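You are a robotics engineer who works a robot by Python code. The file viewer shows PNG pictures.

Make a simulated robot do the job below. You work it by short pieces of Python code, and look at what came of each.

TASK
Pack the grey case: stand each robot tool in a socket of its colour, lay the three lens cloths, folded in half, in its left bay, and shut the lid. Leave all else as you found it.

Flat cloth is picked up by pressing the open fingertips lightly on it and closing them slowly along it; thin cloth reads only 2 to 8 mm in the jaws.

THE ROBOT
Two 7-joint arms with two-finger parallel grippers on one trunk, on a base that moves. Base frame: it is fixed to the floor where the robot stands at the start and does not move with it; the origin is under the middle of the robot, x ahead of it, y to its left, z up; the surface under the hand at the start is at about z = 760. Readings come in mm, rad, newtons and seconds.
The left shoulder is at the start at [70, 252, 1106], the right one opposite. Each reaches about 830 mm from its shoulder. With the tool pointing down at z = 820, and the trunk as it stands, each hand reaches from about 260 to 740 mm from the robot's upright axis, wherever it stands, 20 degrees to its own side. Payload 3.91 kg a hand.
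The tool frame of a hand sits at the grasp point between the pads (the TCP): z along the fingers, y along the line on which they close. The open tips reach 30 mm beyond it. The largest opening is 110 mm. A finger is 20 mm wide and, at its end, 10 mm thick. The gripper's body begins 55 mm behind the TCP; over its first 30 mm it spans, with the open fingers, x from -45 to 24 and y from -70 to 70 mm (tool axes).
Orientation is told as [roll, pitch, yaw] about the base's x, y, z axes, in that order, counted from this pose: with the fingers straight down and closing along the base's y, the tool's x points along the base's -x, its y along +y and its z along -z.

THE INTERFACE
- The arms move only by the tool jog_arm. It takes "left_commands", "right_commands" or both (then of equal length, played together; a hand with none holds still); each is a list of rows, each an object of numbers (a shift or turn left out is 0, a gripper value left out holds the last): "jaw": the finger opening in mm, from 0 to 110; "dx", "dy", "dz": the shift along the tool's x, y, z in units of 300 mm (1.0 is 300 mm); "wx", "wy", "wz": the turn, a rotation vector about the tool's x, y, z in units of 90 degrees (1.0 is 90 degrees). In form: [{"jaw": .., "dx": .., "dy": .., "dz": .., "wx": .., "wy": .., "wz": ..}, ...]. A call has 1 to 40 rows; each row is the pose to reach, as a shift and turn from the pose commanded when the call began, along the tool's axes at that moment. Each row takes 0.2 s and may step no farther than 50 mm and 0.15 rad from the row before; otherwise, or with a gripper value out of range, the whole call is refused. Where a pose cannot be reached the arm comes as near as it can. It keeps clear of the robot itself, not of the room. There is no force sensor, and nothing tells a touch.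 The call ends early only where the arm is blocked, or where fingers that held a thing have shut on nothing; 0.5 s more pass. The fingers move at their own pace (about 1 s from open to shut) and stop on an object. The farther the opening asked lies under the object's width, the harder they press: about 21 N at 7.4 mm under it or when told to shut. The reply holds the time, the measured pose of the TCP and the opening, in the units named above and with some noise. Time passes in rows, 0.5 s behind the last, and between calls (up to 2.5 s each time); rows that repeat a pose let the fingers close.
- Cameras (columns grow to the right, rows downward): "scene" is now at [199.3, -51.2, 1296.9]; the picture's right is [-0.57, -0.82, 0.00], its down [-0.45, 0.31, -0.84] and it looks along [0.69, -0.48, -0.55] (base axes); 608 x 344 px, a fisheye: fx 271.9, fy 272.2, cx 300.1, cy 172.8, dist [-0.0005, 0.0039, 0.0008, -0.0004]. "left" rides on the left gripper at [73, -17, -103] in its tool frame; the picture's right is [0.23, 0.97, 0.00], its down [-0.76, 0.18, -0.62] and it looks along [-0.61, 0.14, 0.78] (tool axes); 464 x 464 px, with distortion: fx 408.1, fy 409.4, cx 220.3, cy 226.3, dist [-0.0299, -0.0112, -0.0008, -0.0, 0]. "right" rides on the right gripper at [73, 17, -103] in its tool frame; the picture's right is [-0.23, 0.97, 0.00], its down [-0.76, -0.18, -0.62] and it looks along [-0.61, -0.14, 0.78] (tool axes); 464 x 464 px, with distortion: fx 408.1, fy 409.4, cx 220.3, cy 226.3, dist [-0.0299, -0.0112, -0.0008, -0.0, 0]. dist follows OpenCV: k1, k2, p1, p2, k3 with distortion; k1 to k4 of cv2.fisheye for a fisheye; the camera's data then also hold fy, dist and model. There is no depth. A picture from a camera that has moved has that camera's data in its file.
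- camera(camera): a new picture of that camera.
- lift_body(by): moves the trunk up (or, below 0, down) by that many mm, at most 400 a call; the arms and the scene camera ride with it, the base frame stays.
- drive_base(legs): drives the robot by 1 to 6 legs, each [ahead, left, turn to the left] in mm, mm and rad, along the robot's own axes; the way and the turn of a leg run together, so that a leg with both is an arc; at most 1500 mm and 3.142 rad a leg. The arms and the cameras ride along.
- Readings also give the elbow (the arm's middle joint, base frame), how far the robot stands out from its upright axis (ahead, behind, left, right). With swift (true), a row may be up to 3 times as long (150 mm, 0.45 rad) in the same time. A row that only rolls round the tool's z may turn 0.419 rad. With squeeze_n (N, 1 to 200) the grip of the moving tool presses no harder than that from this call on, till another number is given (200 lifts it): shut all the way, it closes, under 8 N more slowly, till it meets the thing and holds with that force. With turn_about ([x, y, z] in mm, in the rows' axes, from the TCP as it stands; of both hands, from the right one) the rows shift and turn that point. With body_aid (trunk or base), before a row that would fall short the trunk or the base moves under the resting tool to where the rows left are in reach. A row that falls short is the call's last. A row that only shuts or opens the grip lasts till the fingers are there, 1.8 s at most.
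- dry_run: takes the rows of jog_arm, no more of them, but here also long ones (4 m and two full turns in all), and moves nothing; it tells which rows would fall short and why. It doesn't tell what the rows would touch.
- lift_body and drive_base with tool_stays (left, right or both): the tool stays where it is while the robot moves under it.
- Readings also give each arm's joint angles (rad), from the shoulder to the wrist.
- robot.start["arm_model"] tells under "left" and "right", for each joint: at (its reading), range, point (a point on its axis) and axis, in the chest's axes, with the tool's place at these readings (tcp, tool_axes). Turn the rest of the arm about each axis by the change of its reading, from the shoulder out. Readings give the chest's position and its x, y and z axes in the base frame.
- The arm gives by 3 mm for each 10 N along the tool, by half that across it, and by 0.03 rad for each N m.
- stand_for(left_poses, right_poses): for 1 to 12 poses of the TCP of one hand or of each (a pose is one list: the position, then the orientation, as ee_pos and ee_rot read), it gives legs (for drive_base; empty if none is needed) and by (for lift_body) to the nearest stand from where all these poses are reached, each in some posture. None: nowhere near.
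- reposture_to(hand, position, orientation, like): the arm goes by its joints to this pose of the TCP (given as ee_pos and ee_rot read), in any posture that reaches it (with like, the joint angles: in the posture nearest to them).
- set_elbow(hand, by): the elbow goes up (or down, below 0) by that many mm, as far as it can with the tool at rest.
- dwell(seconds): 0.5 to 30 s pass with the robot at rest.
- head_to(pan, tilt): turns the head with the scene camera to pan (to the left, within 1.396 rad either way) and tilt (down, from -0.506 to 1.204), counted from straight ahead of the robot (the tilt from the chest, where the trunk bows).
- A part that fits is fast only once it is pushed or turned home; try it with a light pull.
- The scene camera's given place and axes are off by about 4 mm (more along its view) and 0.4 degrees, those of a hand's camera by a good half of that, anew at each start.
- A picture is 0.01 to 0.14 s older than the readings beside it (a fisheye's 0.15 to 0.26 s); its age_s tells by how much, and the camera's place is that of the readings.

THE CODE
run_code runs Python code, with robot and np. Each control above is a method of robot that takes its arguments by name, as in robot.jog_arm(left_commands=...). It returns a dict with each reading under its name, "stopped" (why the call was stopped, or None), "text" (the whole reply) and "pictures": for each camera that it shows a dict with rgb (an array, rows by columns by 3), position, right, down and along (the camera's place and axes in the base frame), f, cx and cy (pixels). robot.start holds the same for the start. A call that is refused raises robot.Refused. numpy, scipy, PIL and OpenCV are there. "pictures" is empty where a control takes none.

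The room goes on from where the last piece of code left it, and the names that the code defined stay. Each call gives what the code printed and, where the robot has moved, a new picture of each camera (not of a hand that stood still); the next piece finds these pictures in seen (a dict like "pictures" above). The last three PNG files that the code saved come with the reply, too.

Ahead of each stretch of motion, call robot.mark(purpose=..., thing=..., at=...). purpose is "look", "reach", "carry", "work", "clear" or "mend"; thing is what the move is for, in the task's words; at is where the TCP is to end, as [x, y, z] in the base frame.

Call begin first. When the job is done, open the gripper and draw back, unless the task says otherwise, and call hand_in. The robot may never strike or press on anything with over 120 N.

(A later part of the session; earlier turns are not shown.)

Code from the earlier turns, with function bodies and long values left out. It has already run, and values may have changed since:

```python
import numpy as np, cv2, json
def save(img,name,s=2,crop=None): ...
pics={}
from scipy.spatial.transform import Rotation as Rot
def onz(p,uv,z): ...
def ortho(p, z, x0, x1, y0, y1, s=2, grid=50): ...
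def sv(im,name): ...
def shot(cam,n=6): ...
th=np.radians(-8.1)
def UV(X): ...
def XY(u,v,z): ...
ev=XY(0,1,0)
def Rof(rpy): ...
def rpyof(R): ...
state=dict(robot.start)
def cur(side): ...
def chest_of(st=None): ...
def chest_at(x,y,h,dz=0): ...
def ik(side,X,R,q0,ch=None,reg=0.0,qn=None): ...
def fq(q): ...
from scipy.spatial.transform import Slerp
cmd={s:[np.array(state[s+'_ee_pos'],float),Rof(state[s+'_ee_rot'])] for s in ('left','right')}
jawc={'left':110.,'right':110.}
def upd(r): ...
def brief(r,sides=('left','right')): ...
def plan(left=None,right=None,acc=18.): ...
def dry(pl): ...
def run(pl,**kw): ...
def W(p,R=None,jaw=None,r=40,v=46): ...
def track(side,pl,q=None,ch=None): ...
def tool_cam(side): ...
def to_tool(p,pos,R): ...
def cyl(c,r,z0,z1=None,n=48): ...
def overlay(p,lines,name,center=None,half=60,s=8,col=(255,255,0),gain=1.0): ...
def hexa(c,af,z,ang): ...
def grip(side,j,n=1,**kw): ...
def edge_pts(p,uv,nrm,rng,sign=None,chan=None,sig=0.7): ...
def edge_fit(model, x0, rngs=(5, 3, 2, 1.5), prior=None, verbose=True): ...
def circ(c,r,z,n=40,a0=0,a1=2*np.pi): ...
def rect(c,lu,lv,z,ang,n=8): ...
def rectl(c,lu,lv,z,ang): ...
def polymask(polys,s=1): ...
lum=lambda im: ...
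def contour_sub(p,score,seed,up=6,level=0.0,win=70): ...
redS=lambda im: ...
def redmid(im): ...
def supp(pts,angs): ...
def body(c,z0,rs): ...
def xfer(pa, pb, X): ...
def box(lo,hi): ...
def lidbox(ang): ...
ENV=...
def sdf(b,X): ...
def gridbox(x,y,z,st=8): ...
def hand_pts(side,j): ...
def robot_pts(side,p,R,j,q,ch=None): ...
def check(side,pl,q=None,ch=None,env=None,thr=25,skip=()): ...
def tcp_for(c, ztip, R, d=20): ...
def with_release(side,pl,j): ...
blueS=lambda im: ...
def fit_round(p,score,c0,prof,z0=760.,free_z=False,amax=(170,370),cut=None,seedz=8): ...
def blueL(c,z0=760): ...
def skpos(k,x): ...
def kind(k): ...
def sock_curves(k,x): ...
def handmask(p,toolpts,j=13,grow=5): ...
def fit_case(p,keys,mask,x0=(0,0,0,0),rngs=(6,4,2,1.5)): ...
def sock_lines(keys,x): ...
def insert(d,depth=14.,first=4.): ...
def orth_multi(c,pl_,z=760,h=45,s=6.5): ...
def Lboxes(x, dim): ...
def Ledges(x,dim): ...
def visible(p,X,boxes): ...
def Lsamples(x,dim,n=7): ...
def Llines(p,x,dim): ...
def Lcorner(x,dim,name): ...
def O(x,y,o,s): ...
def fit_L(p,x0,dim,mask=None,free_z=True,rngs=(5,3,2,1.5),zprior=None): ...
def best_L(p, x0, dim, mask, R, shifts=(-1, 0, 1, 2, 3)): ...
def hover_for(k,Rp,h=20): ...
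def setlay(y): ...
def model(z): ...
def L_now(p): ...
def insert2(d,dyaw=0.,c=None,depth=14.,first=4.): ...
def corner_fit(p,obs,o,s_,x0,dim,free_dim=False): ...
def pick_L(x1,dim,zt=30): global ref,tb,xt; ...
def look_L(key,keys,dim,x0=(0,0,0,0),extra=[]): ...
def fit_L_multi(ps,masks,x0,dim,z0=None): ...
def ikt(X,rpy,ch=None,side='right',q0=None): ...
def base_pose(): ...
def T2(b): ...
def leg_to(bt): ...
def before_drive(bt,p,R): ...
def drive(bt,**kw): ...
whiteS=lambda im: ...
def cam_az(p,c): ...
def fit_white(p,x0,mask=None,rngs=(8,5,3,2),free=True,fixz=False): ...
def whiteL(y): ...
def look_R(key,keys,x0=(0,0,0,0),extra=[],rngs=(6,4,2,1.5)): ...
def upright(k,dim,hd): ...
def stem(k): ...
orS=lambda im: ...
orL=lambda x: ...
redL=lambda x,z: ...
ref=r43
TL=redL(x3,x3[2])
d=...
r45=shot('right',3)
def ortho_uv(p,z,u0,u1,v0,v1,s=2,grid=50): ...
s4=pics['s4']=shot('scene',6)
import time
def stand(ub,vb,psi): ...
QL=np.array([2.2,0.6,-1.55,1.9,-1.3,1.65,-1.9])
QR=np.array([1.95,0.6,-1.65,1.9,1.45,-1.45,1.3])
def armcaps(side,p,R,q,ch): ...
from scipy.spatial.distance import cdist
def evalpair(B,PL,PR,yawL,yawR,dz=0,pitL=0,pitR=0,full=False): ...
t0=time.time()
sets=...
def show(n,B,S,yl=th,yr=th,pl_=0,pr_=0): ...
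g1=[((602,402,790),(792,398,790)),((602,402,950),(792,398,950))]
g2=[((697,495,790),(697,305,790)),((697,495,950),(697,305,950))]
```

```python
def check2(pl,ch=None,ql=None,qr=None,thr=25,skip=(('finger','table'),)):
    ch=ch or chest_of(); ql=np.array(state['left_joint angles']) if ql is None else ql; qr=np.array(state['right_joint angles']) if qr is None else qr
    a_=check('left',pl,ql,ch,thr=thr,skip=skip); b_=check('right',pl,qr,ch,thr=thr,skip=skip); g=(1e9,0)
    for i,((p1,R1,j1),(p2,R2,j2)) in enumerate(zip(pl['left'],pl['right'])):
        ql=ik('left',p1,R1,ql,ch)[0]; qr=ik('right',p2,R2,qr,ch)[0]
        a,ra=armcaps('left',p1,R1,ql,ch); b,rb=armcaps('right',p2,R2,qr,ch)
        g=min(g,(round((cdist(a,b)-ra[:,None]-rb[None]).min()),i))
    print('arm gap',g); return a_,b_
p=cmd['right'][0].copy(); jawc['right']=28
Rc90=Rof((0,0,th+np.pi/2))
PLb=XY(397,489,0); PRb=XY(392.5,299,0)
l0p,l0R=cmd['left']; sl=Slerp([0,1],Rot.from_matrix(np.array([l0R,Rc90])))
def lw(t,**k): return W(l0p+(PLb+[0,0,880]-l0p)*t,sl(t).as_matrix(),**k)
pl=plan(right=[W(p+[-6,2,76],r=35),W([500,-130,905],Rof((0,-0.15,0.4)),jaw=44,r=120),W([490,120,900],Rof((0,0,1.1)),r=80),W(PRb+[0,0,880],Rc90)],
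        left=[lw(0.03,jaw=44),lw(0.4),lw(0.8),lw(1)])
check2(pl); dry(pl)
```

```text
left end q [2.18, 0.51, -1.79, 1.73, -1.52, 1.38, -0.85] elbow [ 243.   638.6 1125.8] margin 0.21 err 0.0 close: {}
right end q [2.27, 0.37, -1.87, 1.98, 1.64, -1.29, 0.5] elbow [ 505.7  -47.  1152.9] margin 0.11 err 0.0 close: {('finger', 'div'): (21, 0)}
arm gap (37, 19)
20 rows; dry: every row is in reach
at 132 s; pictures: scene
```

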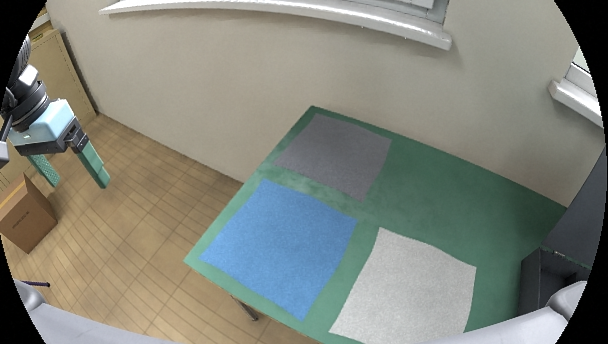

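```python
robot.mark(purpose="clear", thing="red robot tool", at=p.tolist())
grip('right',28)
robot.mark(purpose="reach", thing="blue lens cloth", at=(PRb+[0,0,790]).tolist())
def lw(t,**k): return W(l0p+(PLb+[0,0,905]-l0p)*t,sl(t).as_matrix(),**k)
pl=plan(right=[W(p+[-6,2,76],r=35),W([500,-130,908],Rof((0,-0.15,0.4)),jaw=44,r=120),W([490,120,910],Rof((0,0,1.1)),r=80),W(PRb+[0,0,905],Rc90)],
        left=[lw(0.03,jaw=44),lw(0.4),lw(0.8),lw(1)])
run(pl)
l2=shot('left',3); r46=shot('right',3)
sv(np.hstack([ortho_uv(p_,761,230,560,250,600,2.4) for p_ in (l2,r46)]),'a.png')
```

```text
t 132.7 stopped: None
  right [400.2, -447.2, 824.8] [0.0, -0.279, -0.138] open 27.9 q [2.48, 2.46, -1.89, 1.9, 1.27, -1.34, -0.03] elb [50.0, -360.1, 1003.0]
  base [23.3, 146.7, 0.349] chest [73.3, 163.4, 1113.9] out [450.0, 300.0, 620.0, 740.0]
t 137.2 stopped: None
  left [459.9, 428.2, 904.5] [0.004, 0.004, 1.428] open 43.4 q [2.22, 0.52, -1.78, 1.74, -1.47, 1.42, -0.85] elb [240.0, 640.0, 1138.9]
  right [428.6, 239.9, 904.9] [0.006, 0.0, 1.427] open 43.7 q [2.28, 0.39, -1.81, 1.99, 1.68, -1.34, 0.49] elb [504.8, -51.9, 1159.9]
  base [23.3, 146.7, 0.349] chest [73.2, 163.5, 1113.9] out [570.0, 300.0, 460.0, 410.0]
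at 137 s; pictures: scene, right, left, a.png
```

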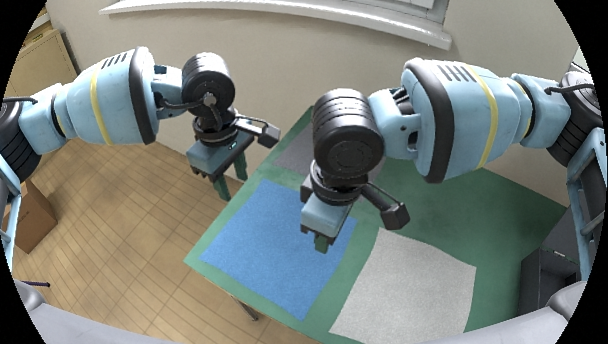

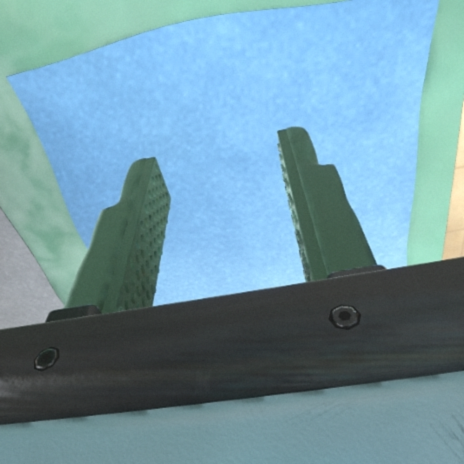

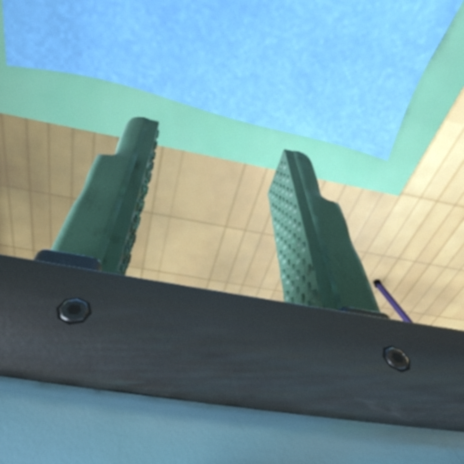

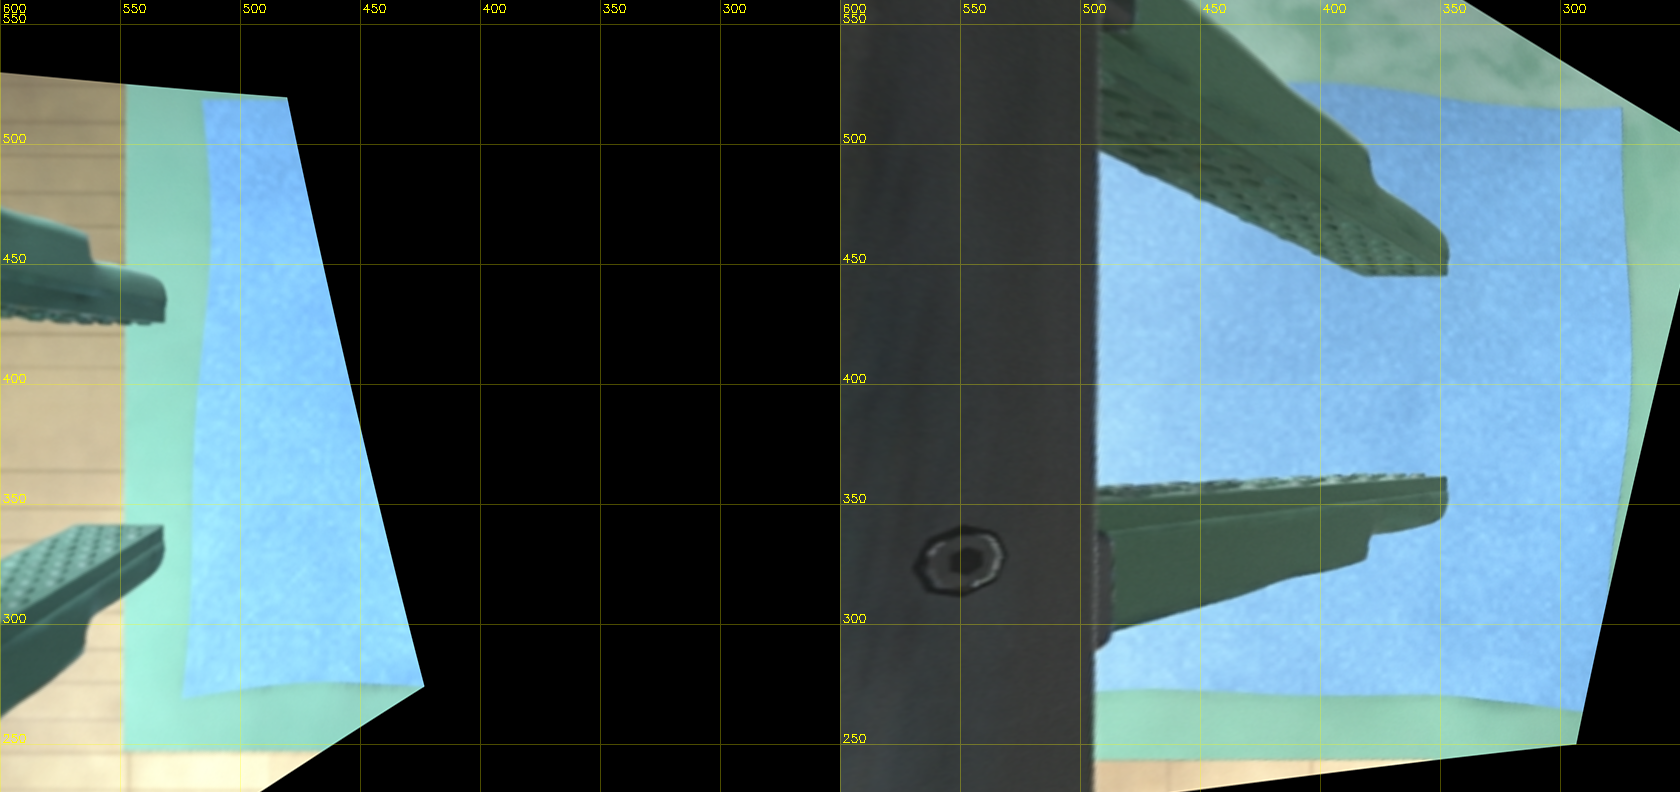

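```python
def lagz():
    return {s_:np.round(cur(s_)[0]-cmd[s_][0]-d0[s_],1).tolist() for s_ in ('left','right')}
d0={s_:cur(s_)[0]-cmd[s_][0] for s_ in ('left','right')}; print(d0)
PLb=XY(396.5,488,0)-d0['left']*[1,1,0]; PRb=XY(390.5,300,0)-d0['right']*[1,1,0]
pl=plan(left=[W(PLb+[0,0,806],r=5,v=36),W(PLb+[0,0,790],v=6)],right=[W(PRb+[0,0,806],r=5,v=36),W(PRb+[0,0,790],v=6)])
check2(pl); run(pl); print(lagz())
```

```text
{'left': array([-2. ,  0. , -0.5]), 'right': array([-2.1, -0.8, -0.1])}
left end q [2.04, 0.47, -1.88, 1.66, -1.65, 1.25, -0.85] elbow [ 251.9  628.6 1080.2] margin 0.61 err 0.0 close: {}
right end q [2.09, 0.33, -1.97, 1.9, 1.44, -1.2, 0.52] elbow [ 508.   -33.  1095.3] margin 0.53 err 0.0 close: {}
arm gap (34, 3)
t 138.9 stopped: None
  left [460.1, 427.2, 789.7] [0.004, 0.006, 1.424] open 43.4 q [2.02, 0.48, -1.86, 1.66, -1.65, 1.26, -0.86] elb [250.0, 630.9, 1077.0]
  right [429.3, 242.2, 793.9] [-0.001, 0.0, 1.428] open 43.7 q [2.1, 0.33, -1.97, 1.91, 1.45, -1.19, 0.52] elb [507.9, -32.1, 1100.0]
  base [23.3, 146.7, 0.349] chest [72.5, 163.4, 1114.5] out [570.0, 300.0, 450.0, 400.0]
{'left': [-1.2, -0.1, 0.2], 'right': [0.4, 0.2, 4.0]}
at 139 s; pictures: scene, right, left
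```

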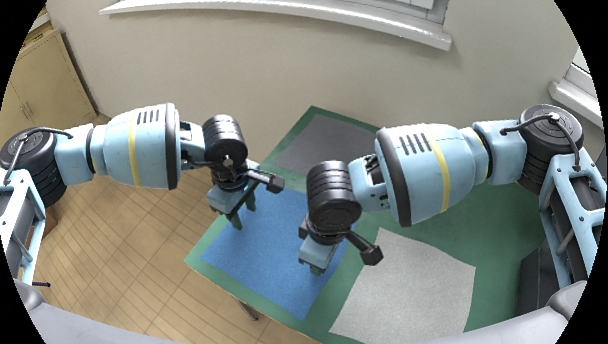

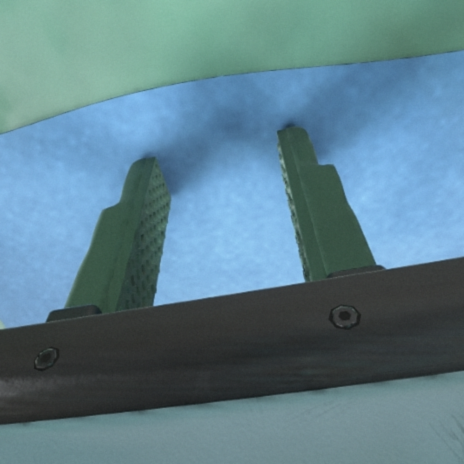

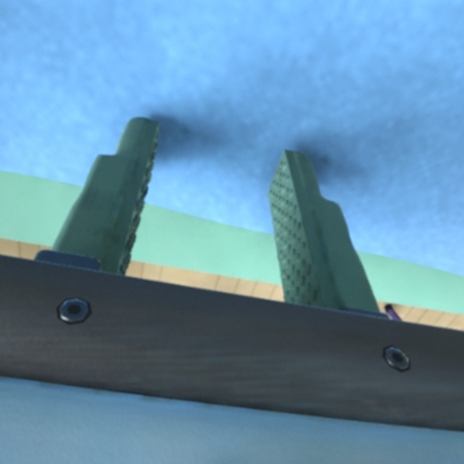

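```python
pl=plan(left=[W(cmd['left'][0]+[0,0,-4],v=6)],right=[W(cmd['right'][0]+[0,0,1.2],v=6)])
run(pl); print(lagz())
```

```text
t 139.2 stopped: None
  left [461.1, 427.7, 788.5] [0.0, 0.003, 1.424] open 43.1 q [2.02, 0.47, -1.86, 1.66, -1.66, 1.25, -0.86] elb [250.0, 629.8, 1076.0]
  right [429.2, 242.2, 793.8] [-0.003, 0.0, 1.428] open 43.7 q [2.1, 0.33, -1.97, 1.91, 1.45, -1.2, 0.53] elb [507.9, -32.1, 1100.0]
  base [23.3, 146.7, 0.349] chest [72.4, 163.4, 1114.6] out [570.0, 300.0, 450.0, 400.0]
{'left': [-0.2, 0.4, 3.0], 'right': [0.3, 0.2, 2.7]}
at 139 s; pictures: scene
```

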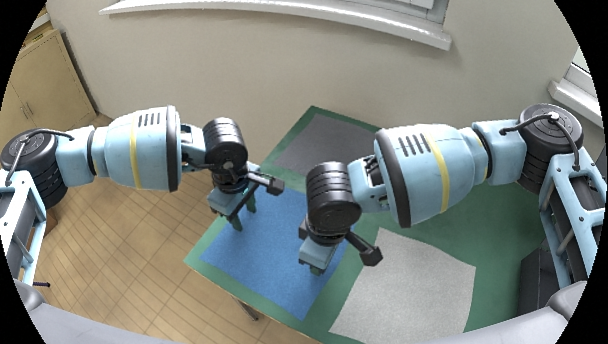

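```python
robot.mark(purpose="work", thing="blue lens cloth: pinch its middle line", at=cur('right')[0].tolist())
def pinch(j0=44):
    js=list(np.arange(j0-5,11,-5.5))+[0,0]
    rows=[{'jaw':float(j)} for j in js]
    r=robot.jog_arm(left_commands=rows,right_commands=rows,squeeze_n=25); upd(r); jawc['left']=jawc['right']=0; brief(r); return r
pinch(); print(lagz())
l3=shot('left',2); r47=shot('right',2)
save(np.hstack([l3['rgb'][:330],r47['rgb'][:330]]),'a.png',2)
```

```text
t 142.6 stopped: None
  left [461.6, 427.5, 788.2] [0.005, -0.001, 1.433] open 0.0 q [2.02, 0.47, -1.86, 1.66, -1.66, 1.26, -0.85] elb [251.1, 628.8, 1075.9]
  right [429.7, 242.4, 794.0] [-0.003, -0.009, 1.426] open 7.8 q [2.1, 0.33, -1.97, 1.92, 1.44, -1.19, 0.53] elb [508.0, -34.0, 1099.0]
  base [23.3, 146.7, 0.349] chest [72.7, 163.4, 1114.5] out [570.0, 300.0, 450.0, 400.0]
{'left': [0.3, 0.2, 2.7], 'right': [0.8, 0.4, 2.9]}
at 143 s; pictures: scene, right, left, a.png
```

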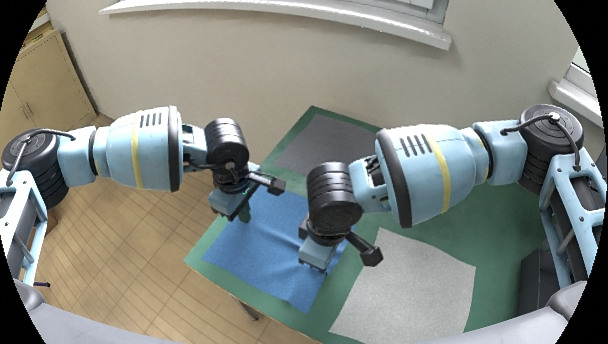

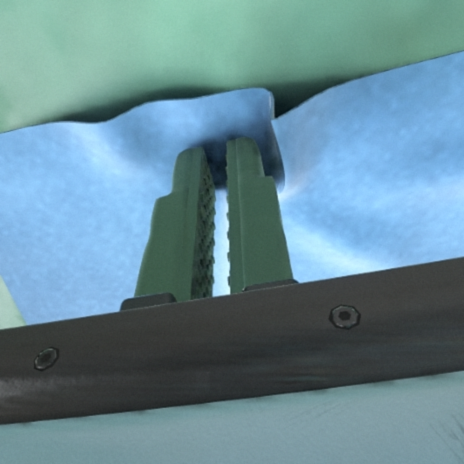

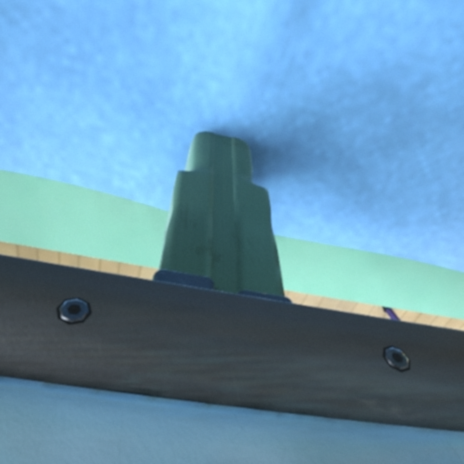

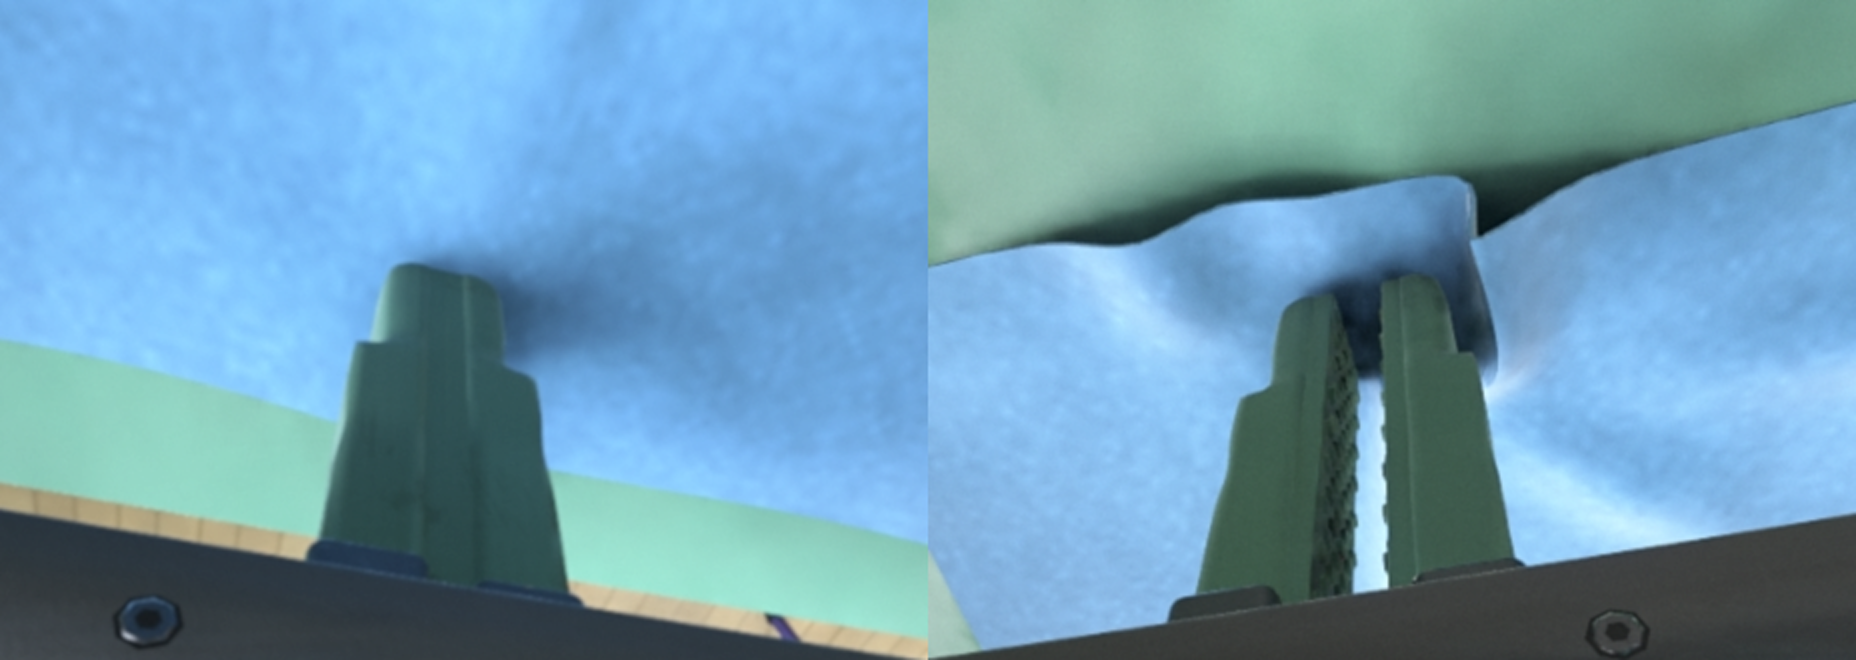

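```python
s5=shot('scene',8)
save(s5['rgb'],'a.png',7,(180,170,380,330))
r47=shot('right',6)
save(np.clip(r47['rgb']*1.3,0,255).astype(np.uint8),'b.png',7,(130,70,330,240))
sv(np.hstack([ortho_uv(p_,z_,230,560,230,600,2.4) for p_,z_ in ((s5,761),(l3,759))]),'c.png')
# table height in the left arm's frame, from the cloth's left edge in two views
for z in (756,758,760,762):
    a=UV(onz(l2,(165,98),z)); b=UV(onz(l3,(120,200),z)); 
    print(z,a,b, UV(onz(l2,(200,154),z)),UV(onz(l3,(100,255),z)))
```

```text
756 [424.1 517.5 756. ] [432.2 515.8 756. ] [394.8 551.2 756. ] [438.5 548.  756. ]
758 [424.  516.7 758. ] [431.9 514.3 758. ] [395.  550.1 758. ] [438.2 546.  758. ]
760 [423.9 515.8 760. ] [431.7 512.8 760. ] [395.1 549.  760. ] [437.8 544.  760. ]
762 [423.8 515.  762. ] [431.4 511.3 762. ] [395.3 548.  762. ] [437.5 542.  762. ]
at 143 s; pictures: a.png, b.png, c.png
```

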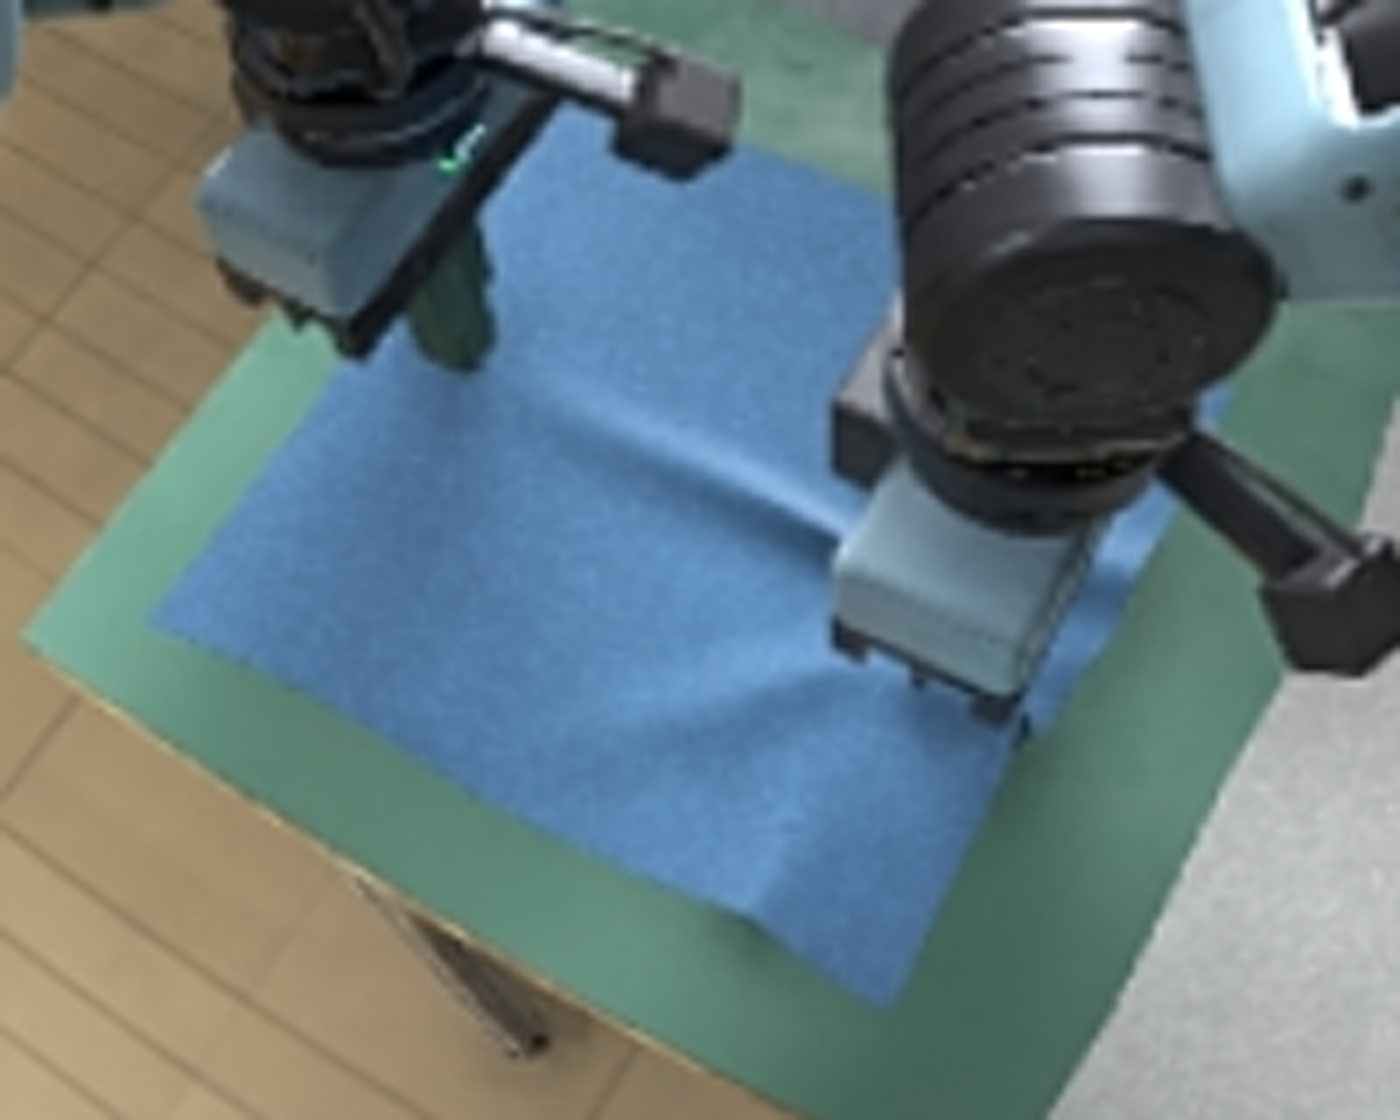

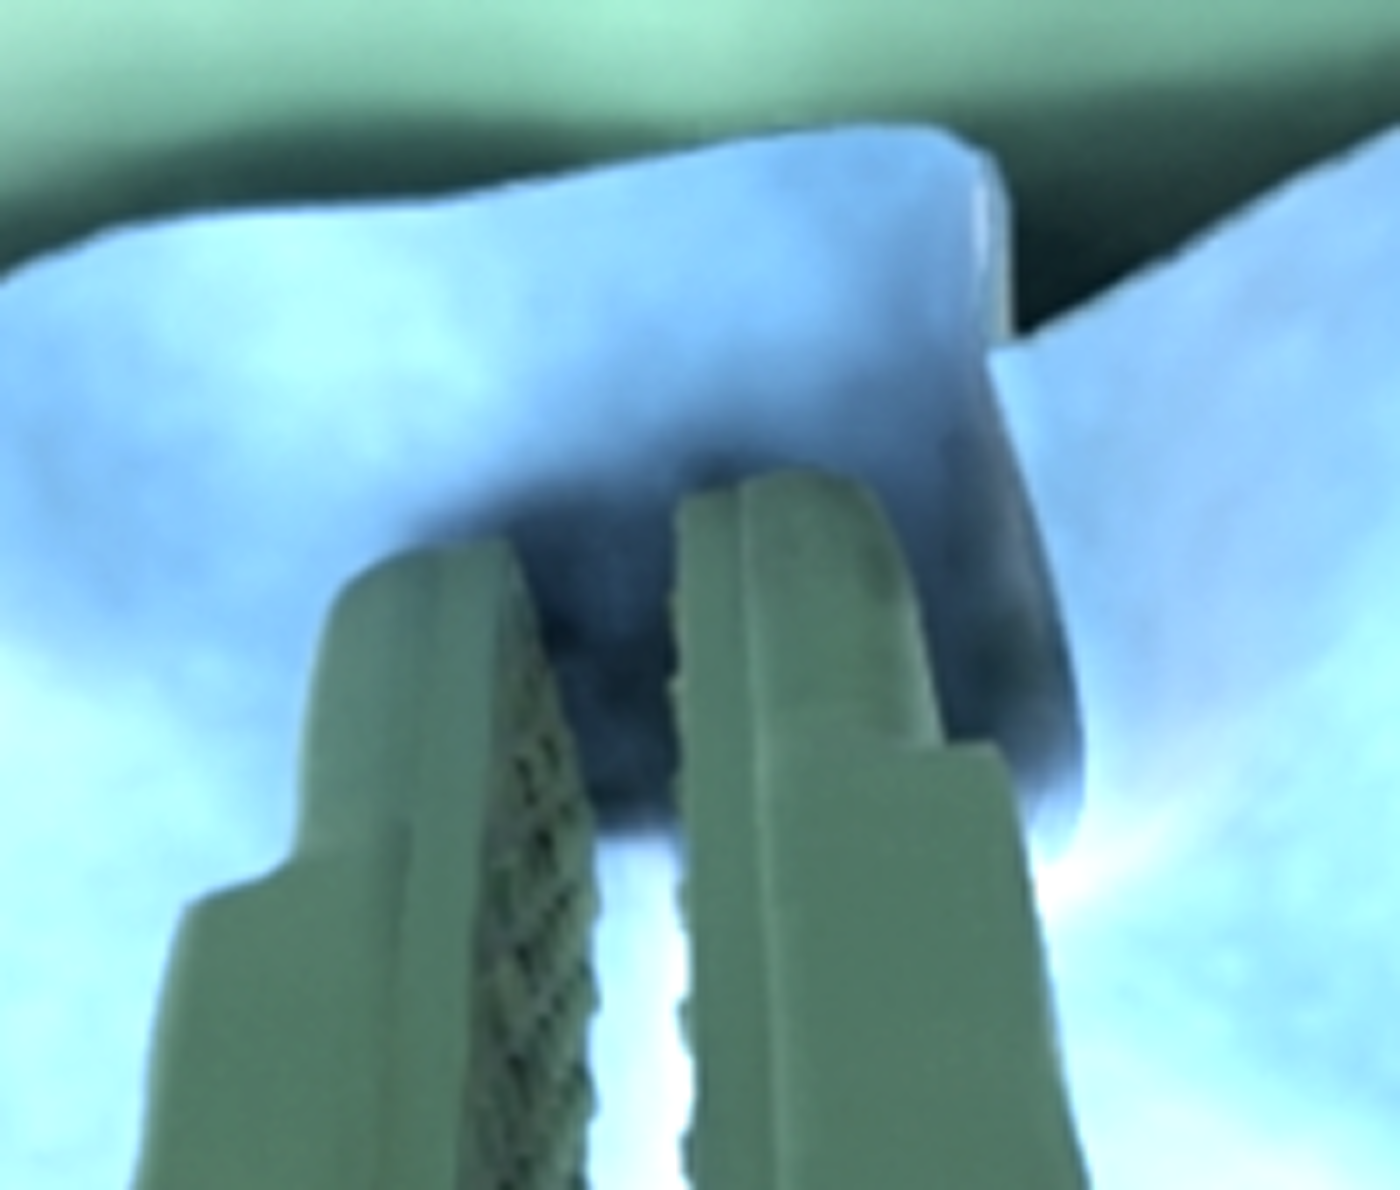

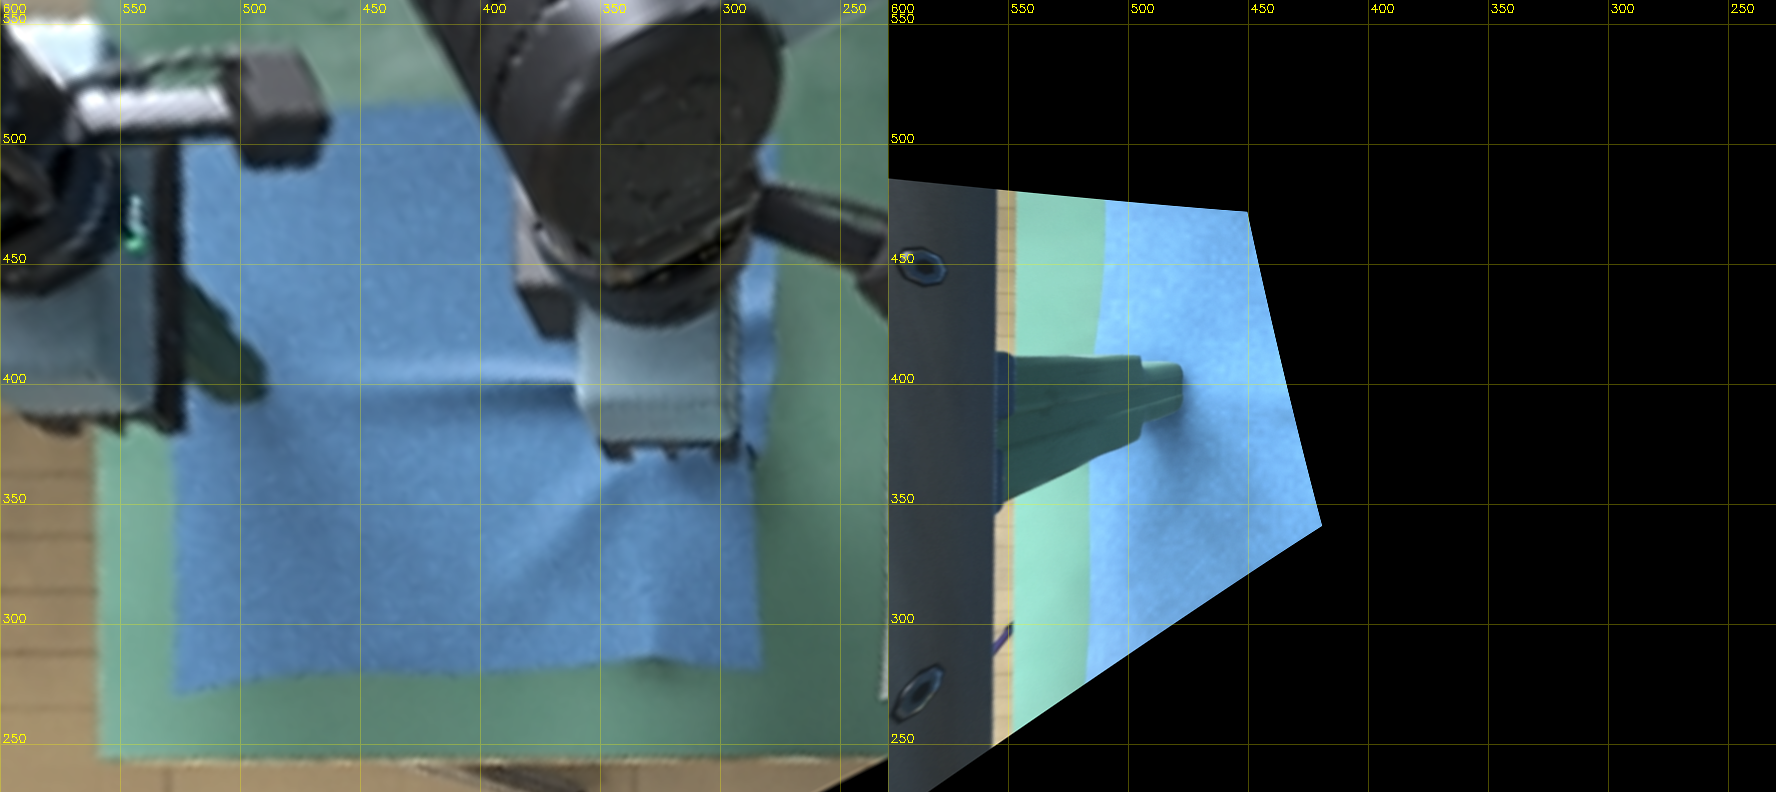

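```python
robot.mark(purpose="mend", thing="blue lens cloth: left hand missed its pinch", at=(cur('left')[0]).tolist())
pl=plan(left=[W(cmd['left'][0]+[0,0,10],v=8,r=0),W(cmd['left'][0]+[0,0,16],jaw=60,v=4)],right=[W(cmd['right'][0]+[0,0,10],v=8,r=0),W(cmd['right'][0]+[0,0,18],v=4)])
run(pl)
s5=shot('scene',6); r47=shot('right',4); l3=shot('left',4)
save(s5['rgb'],'a.png',6,(180,170,380,330))
save(np.hstack([l3['rgb'][:330],r47['rgb'][:330]]),'b.png',2)
```

```text
t 144.0 stopped: None
  left [461.1, 427.7, 801.6] [0.002, 0.002, 1.433] open 59.8 q [2.05, 0.48, -1.87, 1.68, -1.63, 1.26, -0.84] elb [250.0, 630.9, 1087.0]
  right [429.5, 241.7, 809.0] [0.007, -0.002, 1.426] open 1.6 q [2.12, 0.34, -1.95, 1.93, 1.48, -1.21, 0.52] elb [508.0, -37.1, 1107.9]
  base [23.3, 146.7, 0.349] chest [73.0, 163.6, 1115.4] out [570.0, 300.0, 450.0, 400.0]
at 144 s; pictures: scene, right, left, a.png, b.png
```

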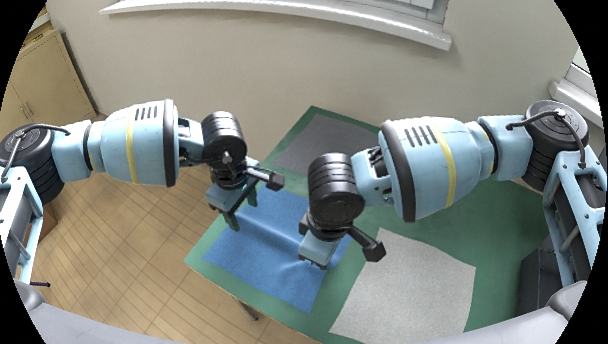

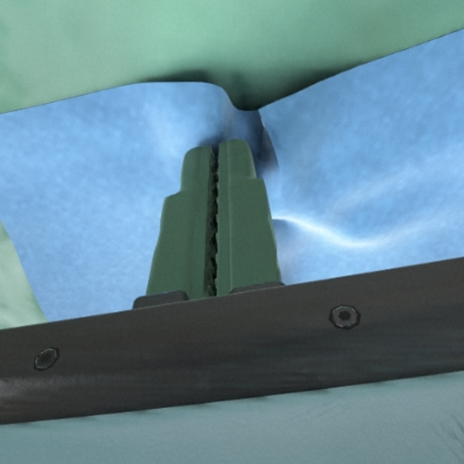

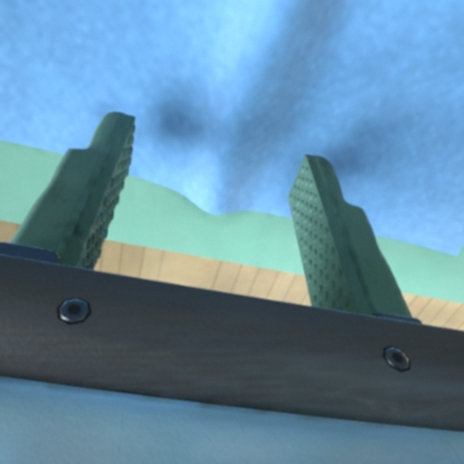

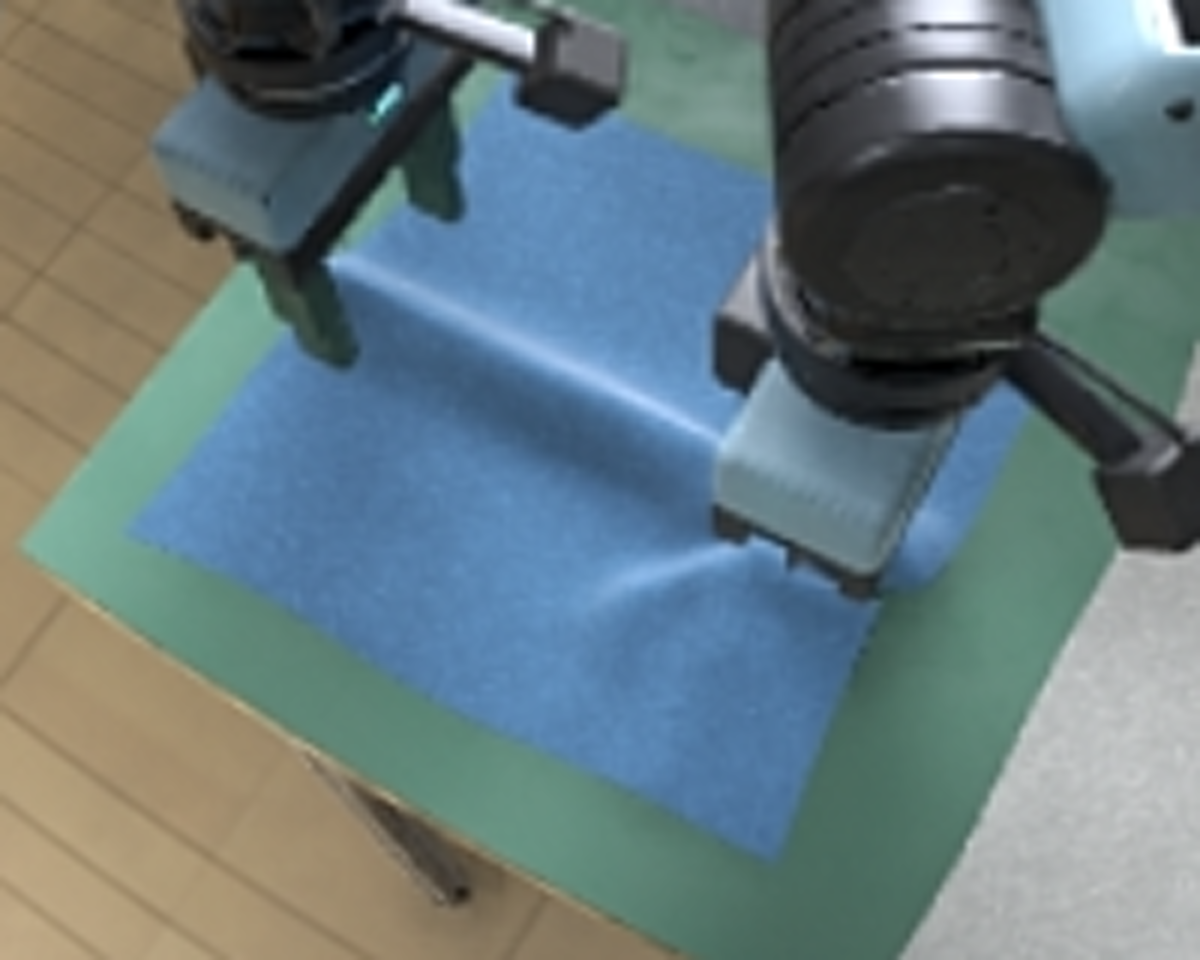

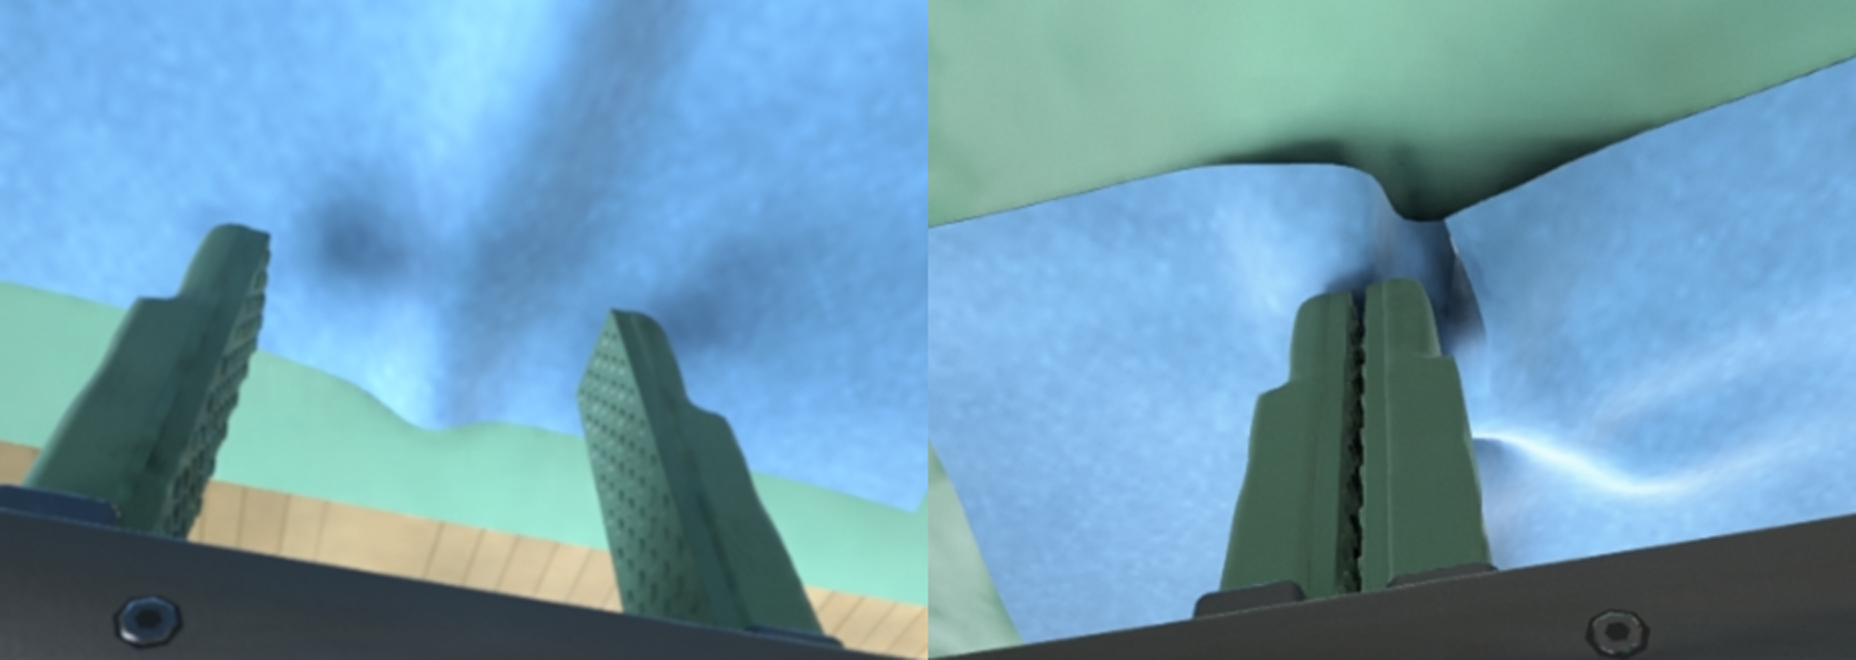

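```python
pl=plan(left=[W(cmd['left'][0]+[0,0,-15.5]-4*ev,v=6)]); run(pl); print(lagz())
def pinch1(side,j0,step=5.5,sq=25):
    js=list(np.arange(j0-5,11,-step))+[0,0]
    r=robot.jog_arm(**{side+'_commands':[{'jaw':float(j)} for j in js]},squeeze_n=sq); upd(r); jawc[side]=0; brief(r); return r
pinch1('left',60); print(lagz())
s5=shot('scene',6); l3=shot('left',4)
save(s5['rgb'],'a.png',6,(180,170,380,330))
save(l3['rgb'][:330],'b.png',3)
```

```text
t 145.0 stopped: None
  left [460.7, 424.0, 788.4] [-0.002, 0.002, 1.433] open 59.5 q [2.03, 0.46, -1.88, 1.67, -1.66, 1.24, -0.83] elb [251.8, 628.0, 1079.0]
  base [23.3, 146.7, 0.349] chest [72.5, 163.6, 1115.4] out [570.0, 300.0, 450.0, 400.0]
{'left': [-0.0, 0.7, 2.4], 'right': [0.1, -0.3, 0.1]}
t 153.6 stopped: None
  left [459.9, 423.7, 788.4] [0.006, 0.003, 1.426] open 7.1 q [2.02, 0.46, -1.88, 1.66, -1.65, 1.25, -0.84] elb [251.8, 627.9, 1078.0]
  right [428.8, 241.8, 809.2] [0.007, -0.002, 1.426] open 1.6 q [2.12, 0.34, -1.95, 1.93, 1.48, -1.21, 0.52] elb [508.0, -37.1, 1107.1]
  base [23.3, 146.7, 0.349] chest [72.4, 163.6, 1115.2] out [570.0, 300.0, 450.0, 400.0]
{'left': [-0.8, 0.4, 2.4], 'right': [-0.1, -0.2, 0.1]}
at 154 s; pictures: scene, left, a.png, b.png
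```

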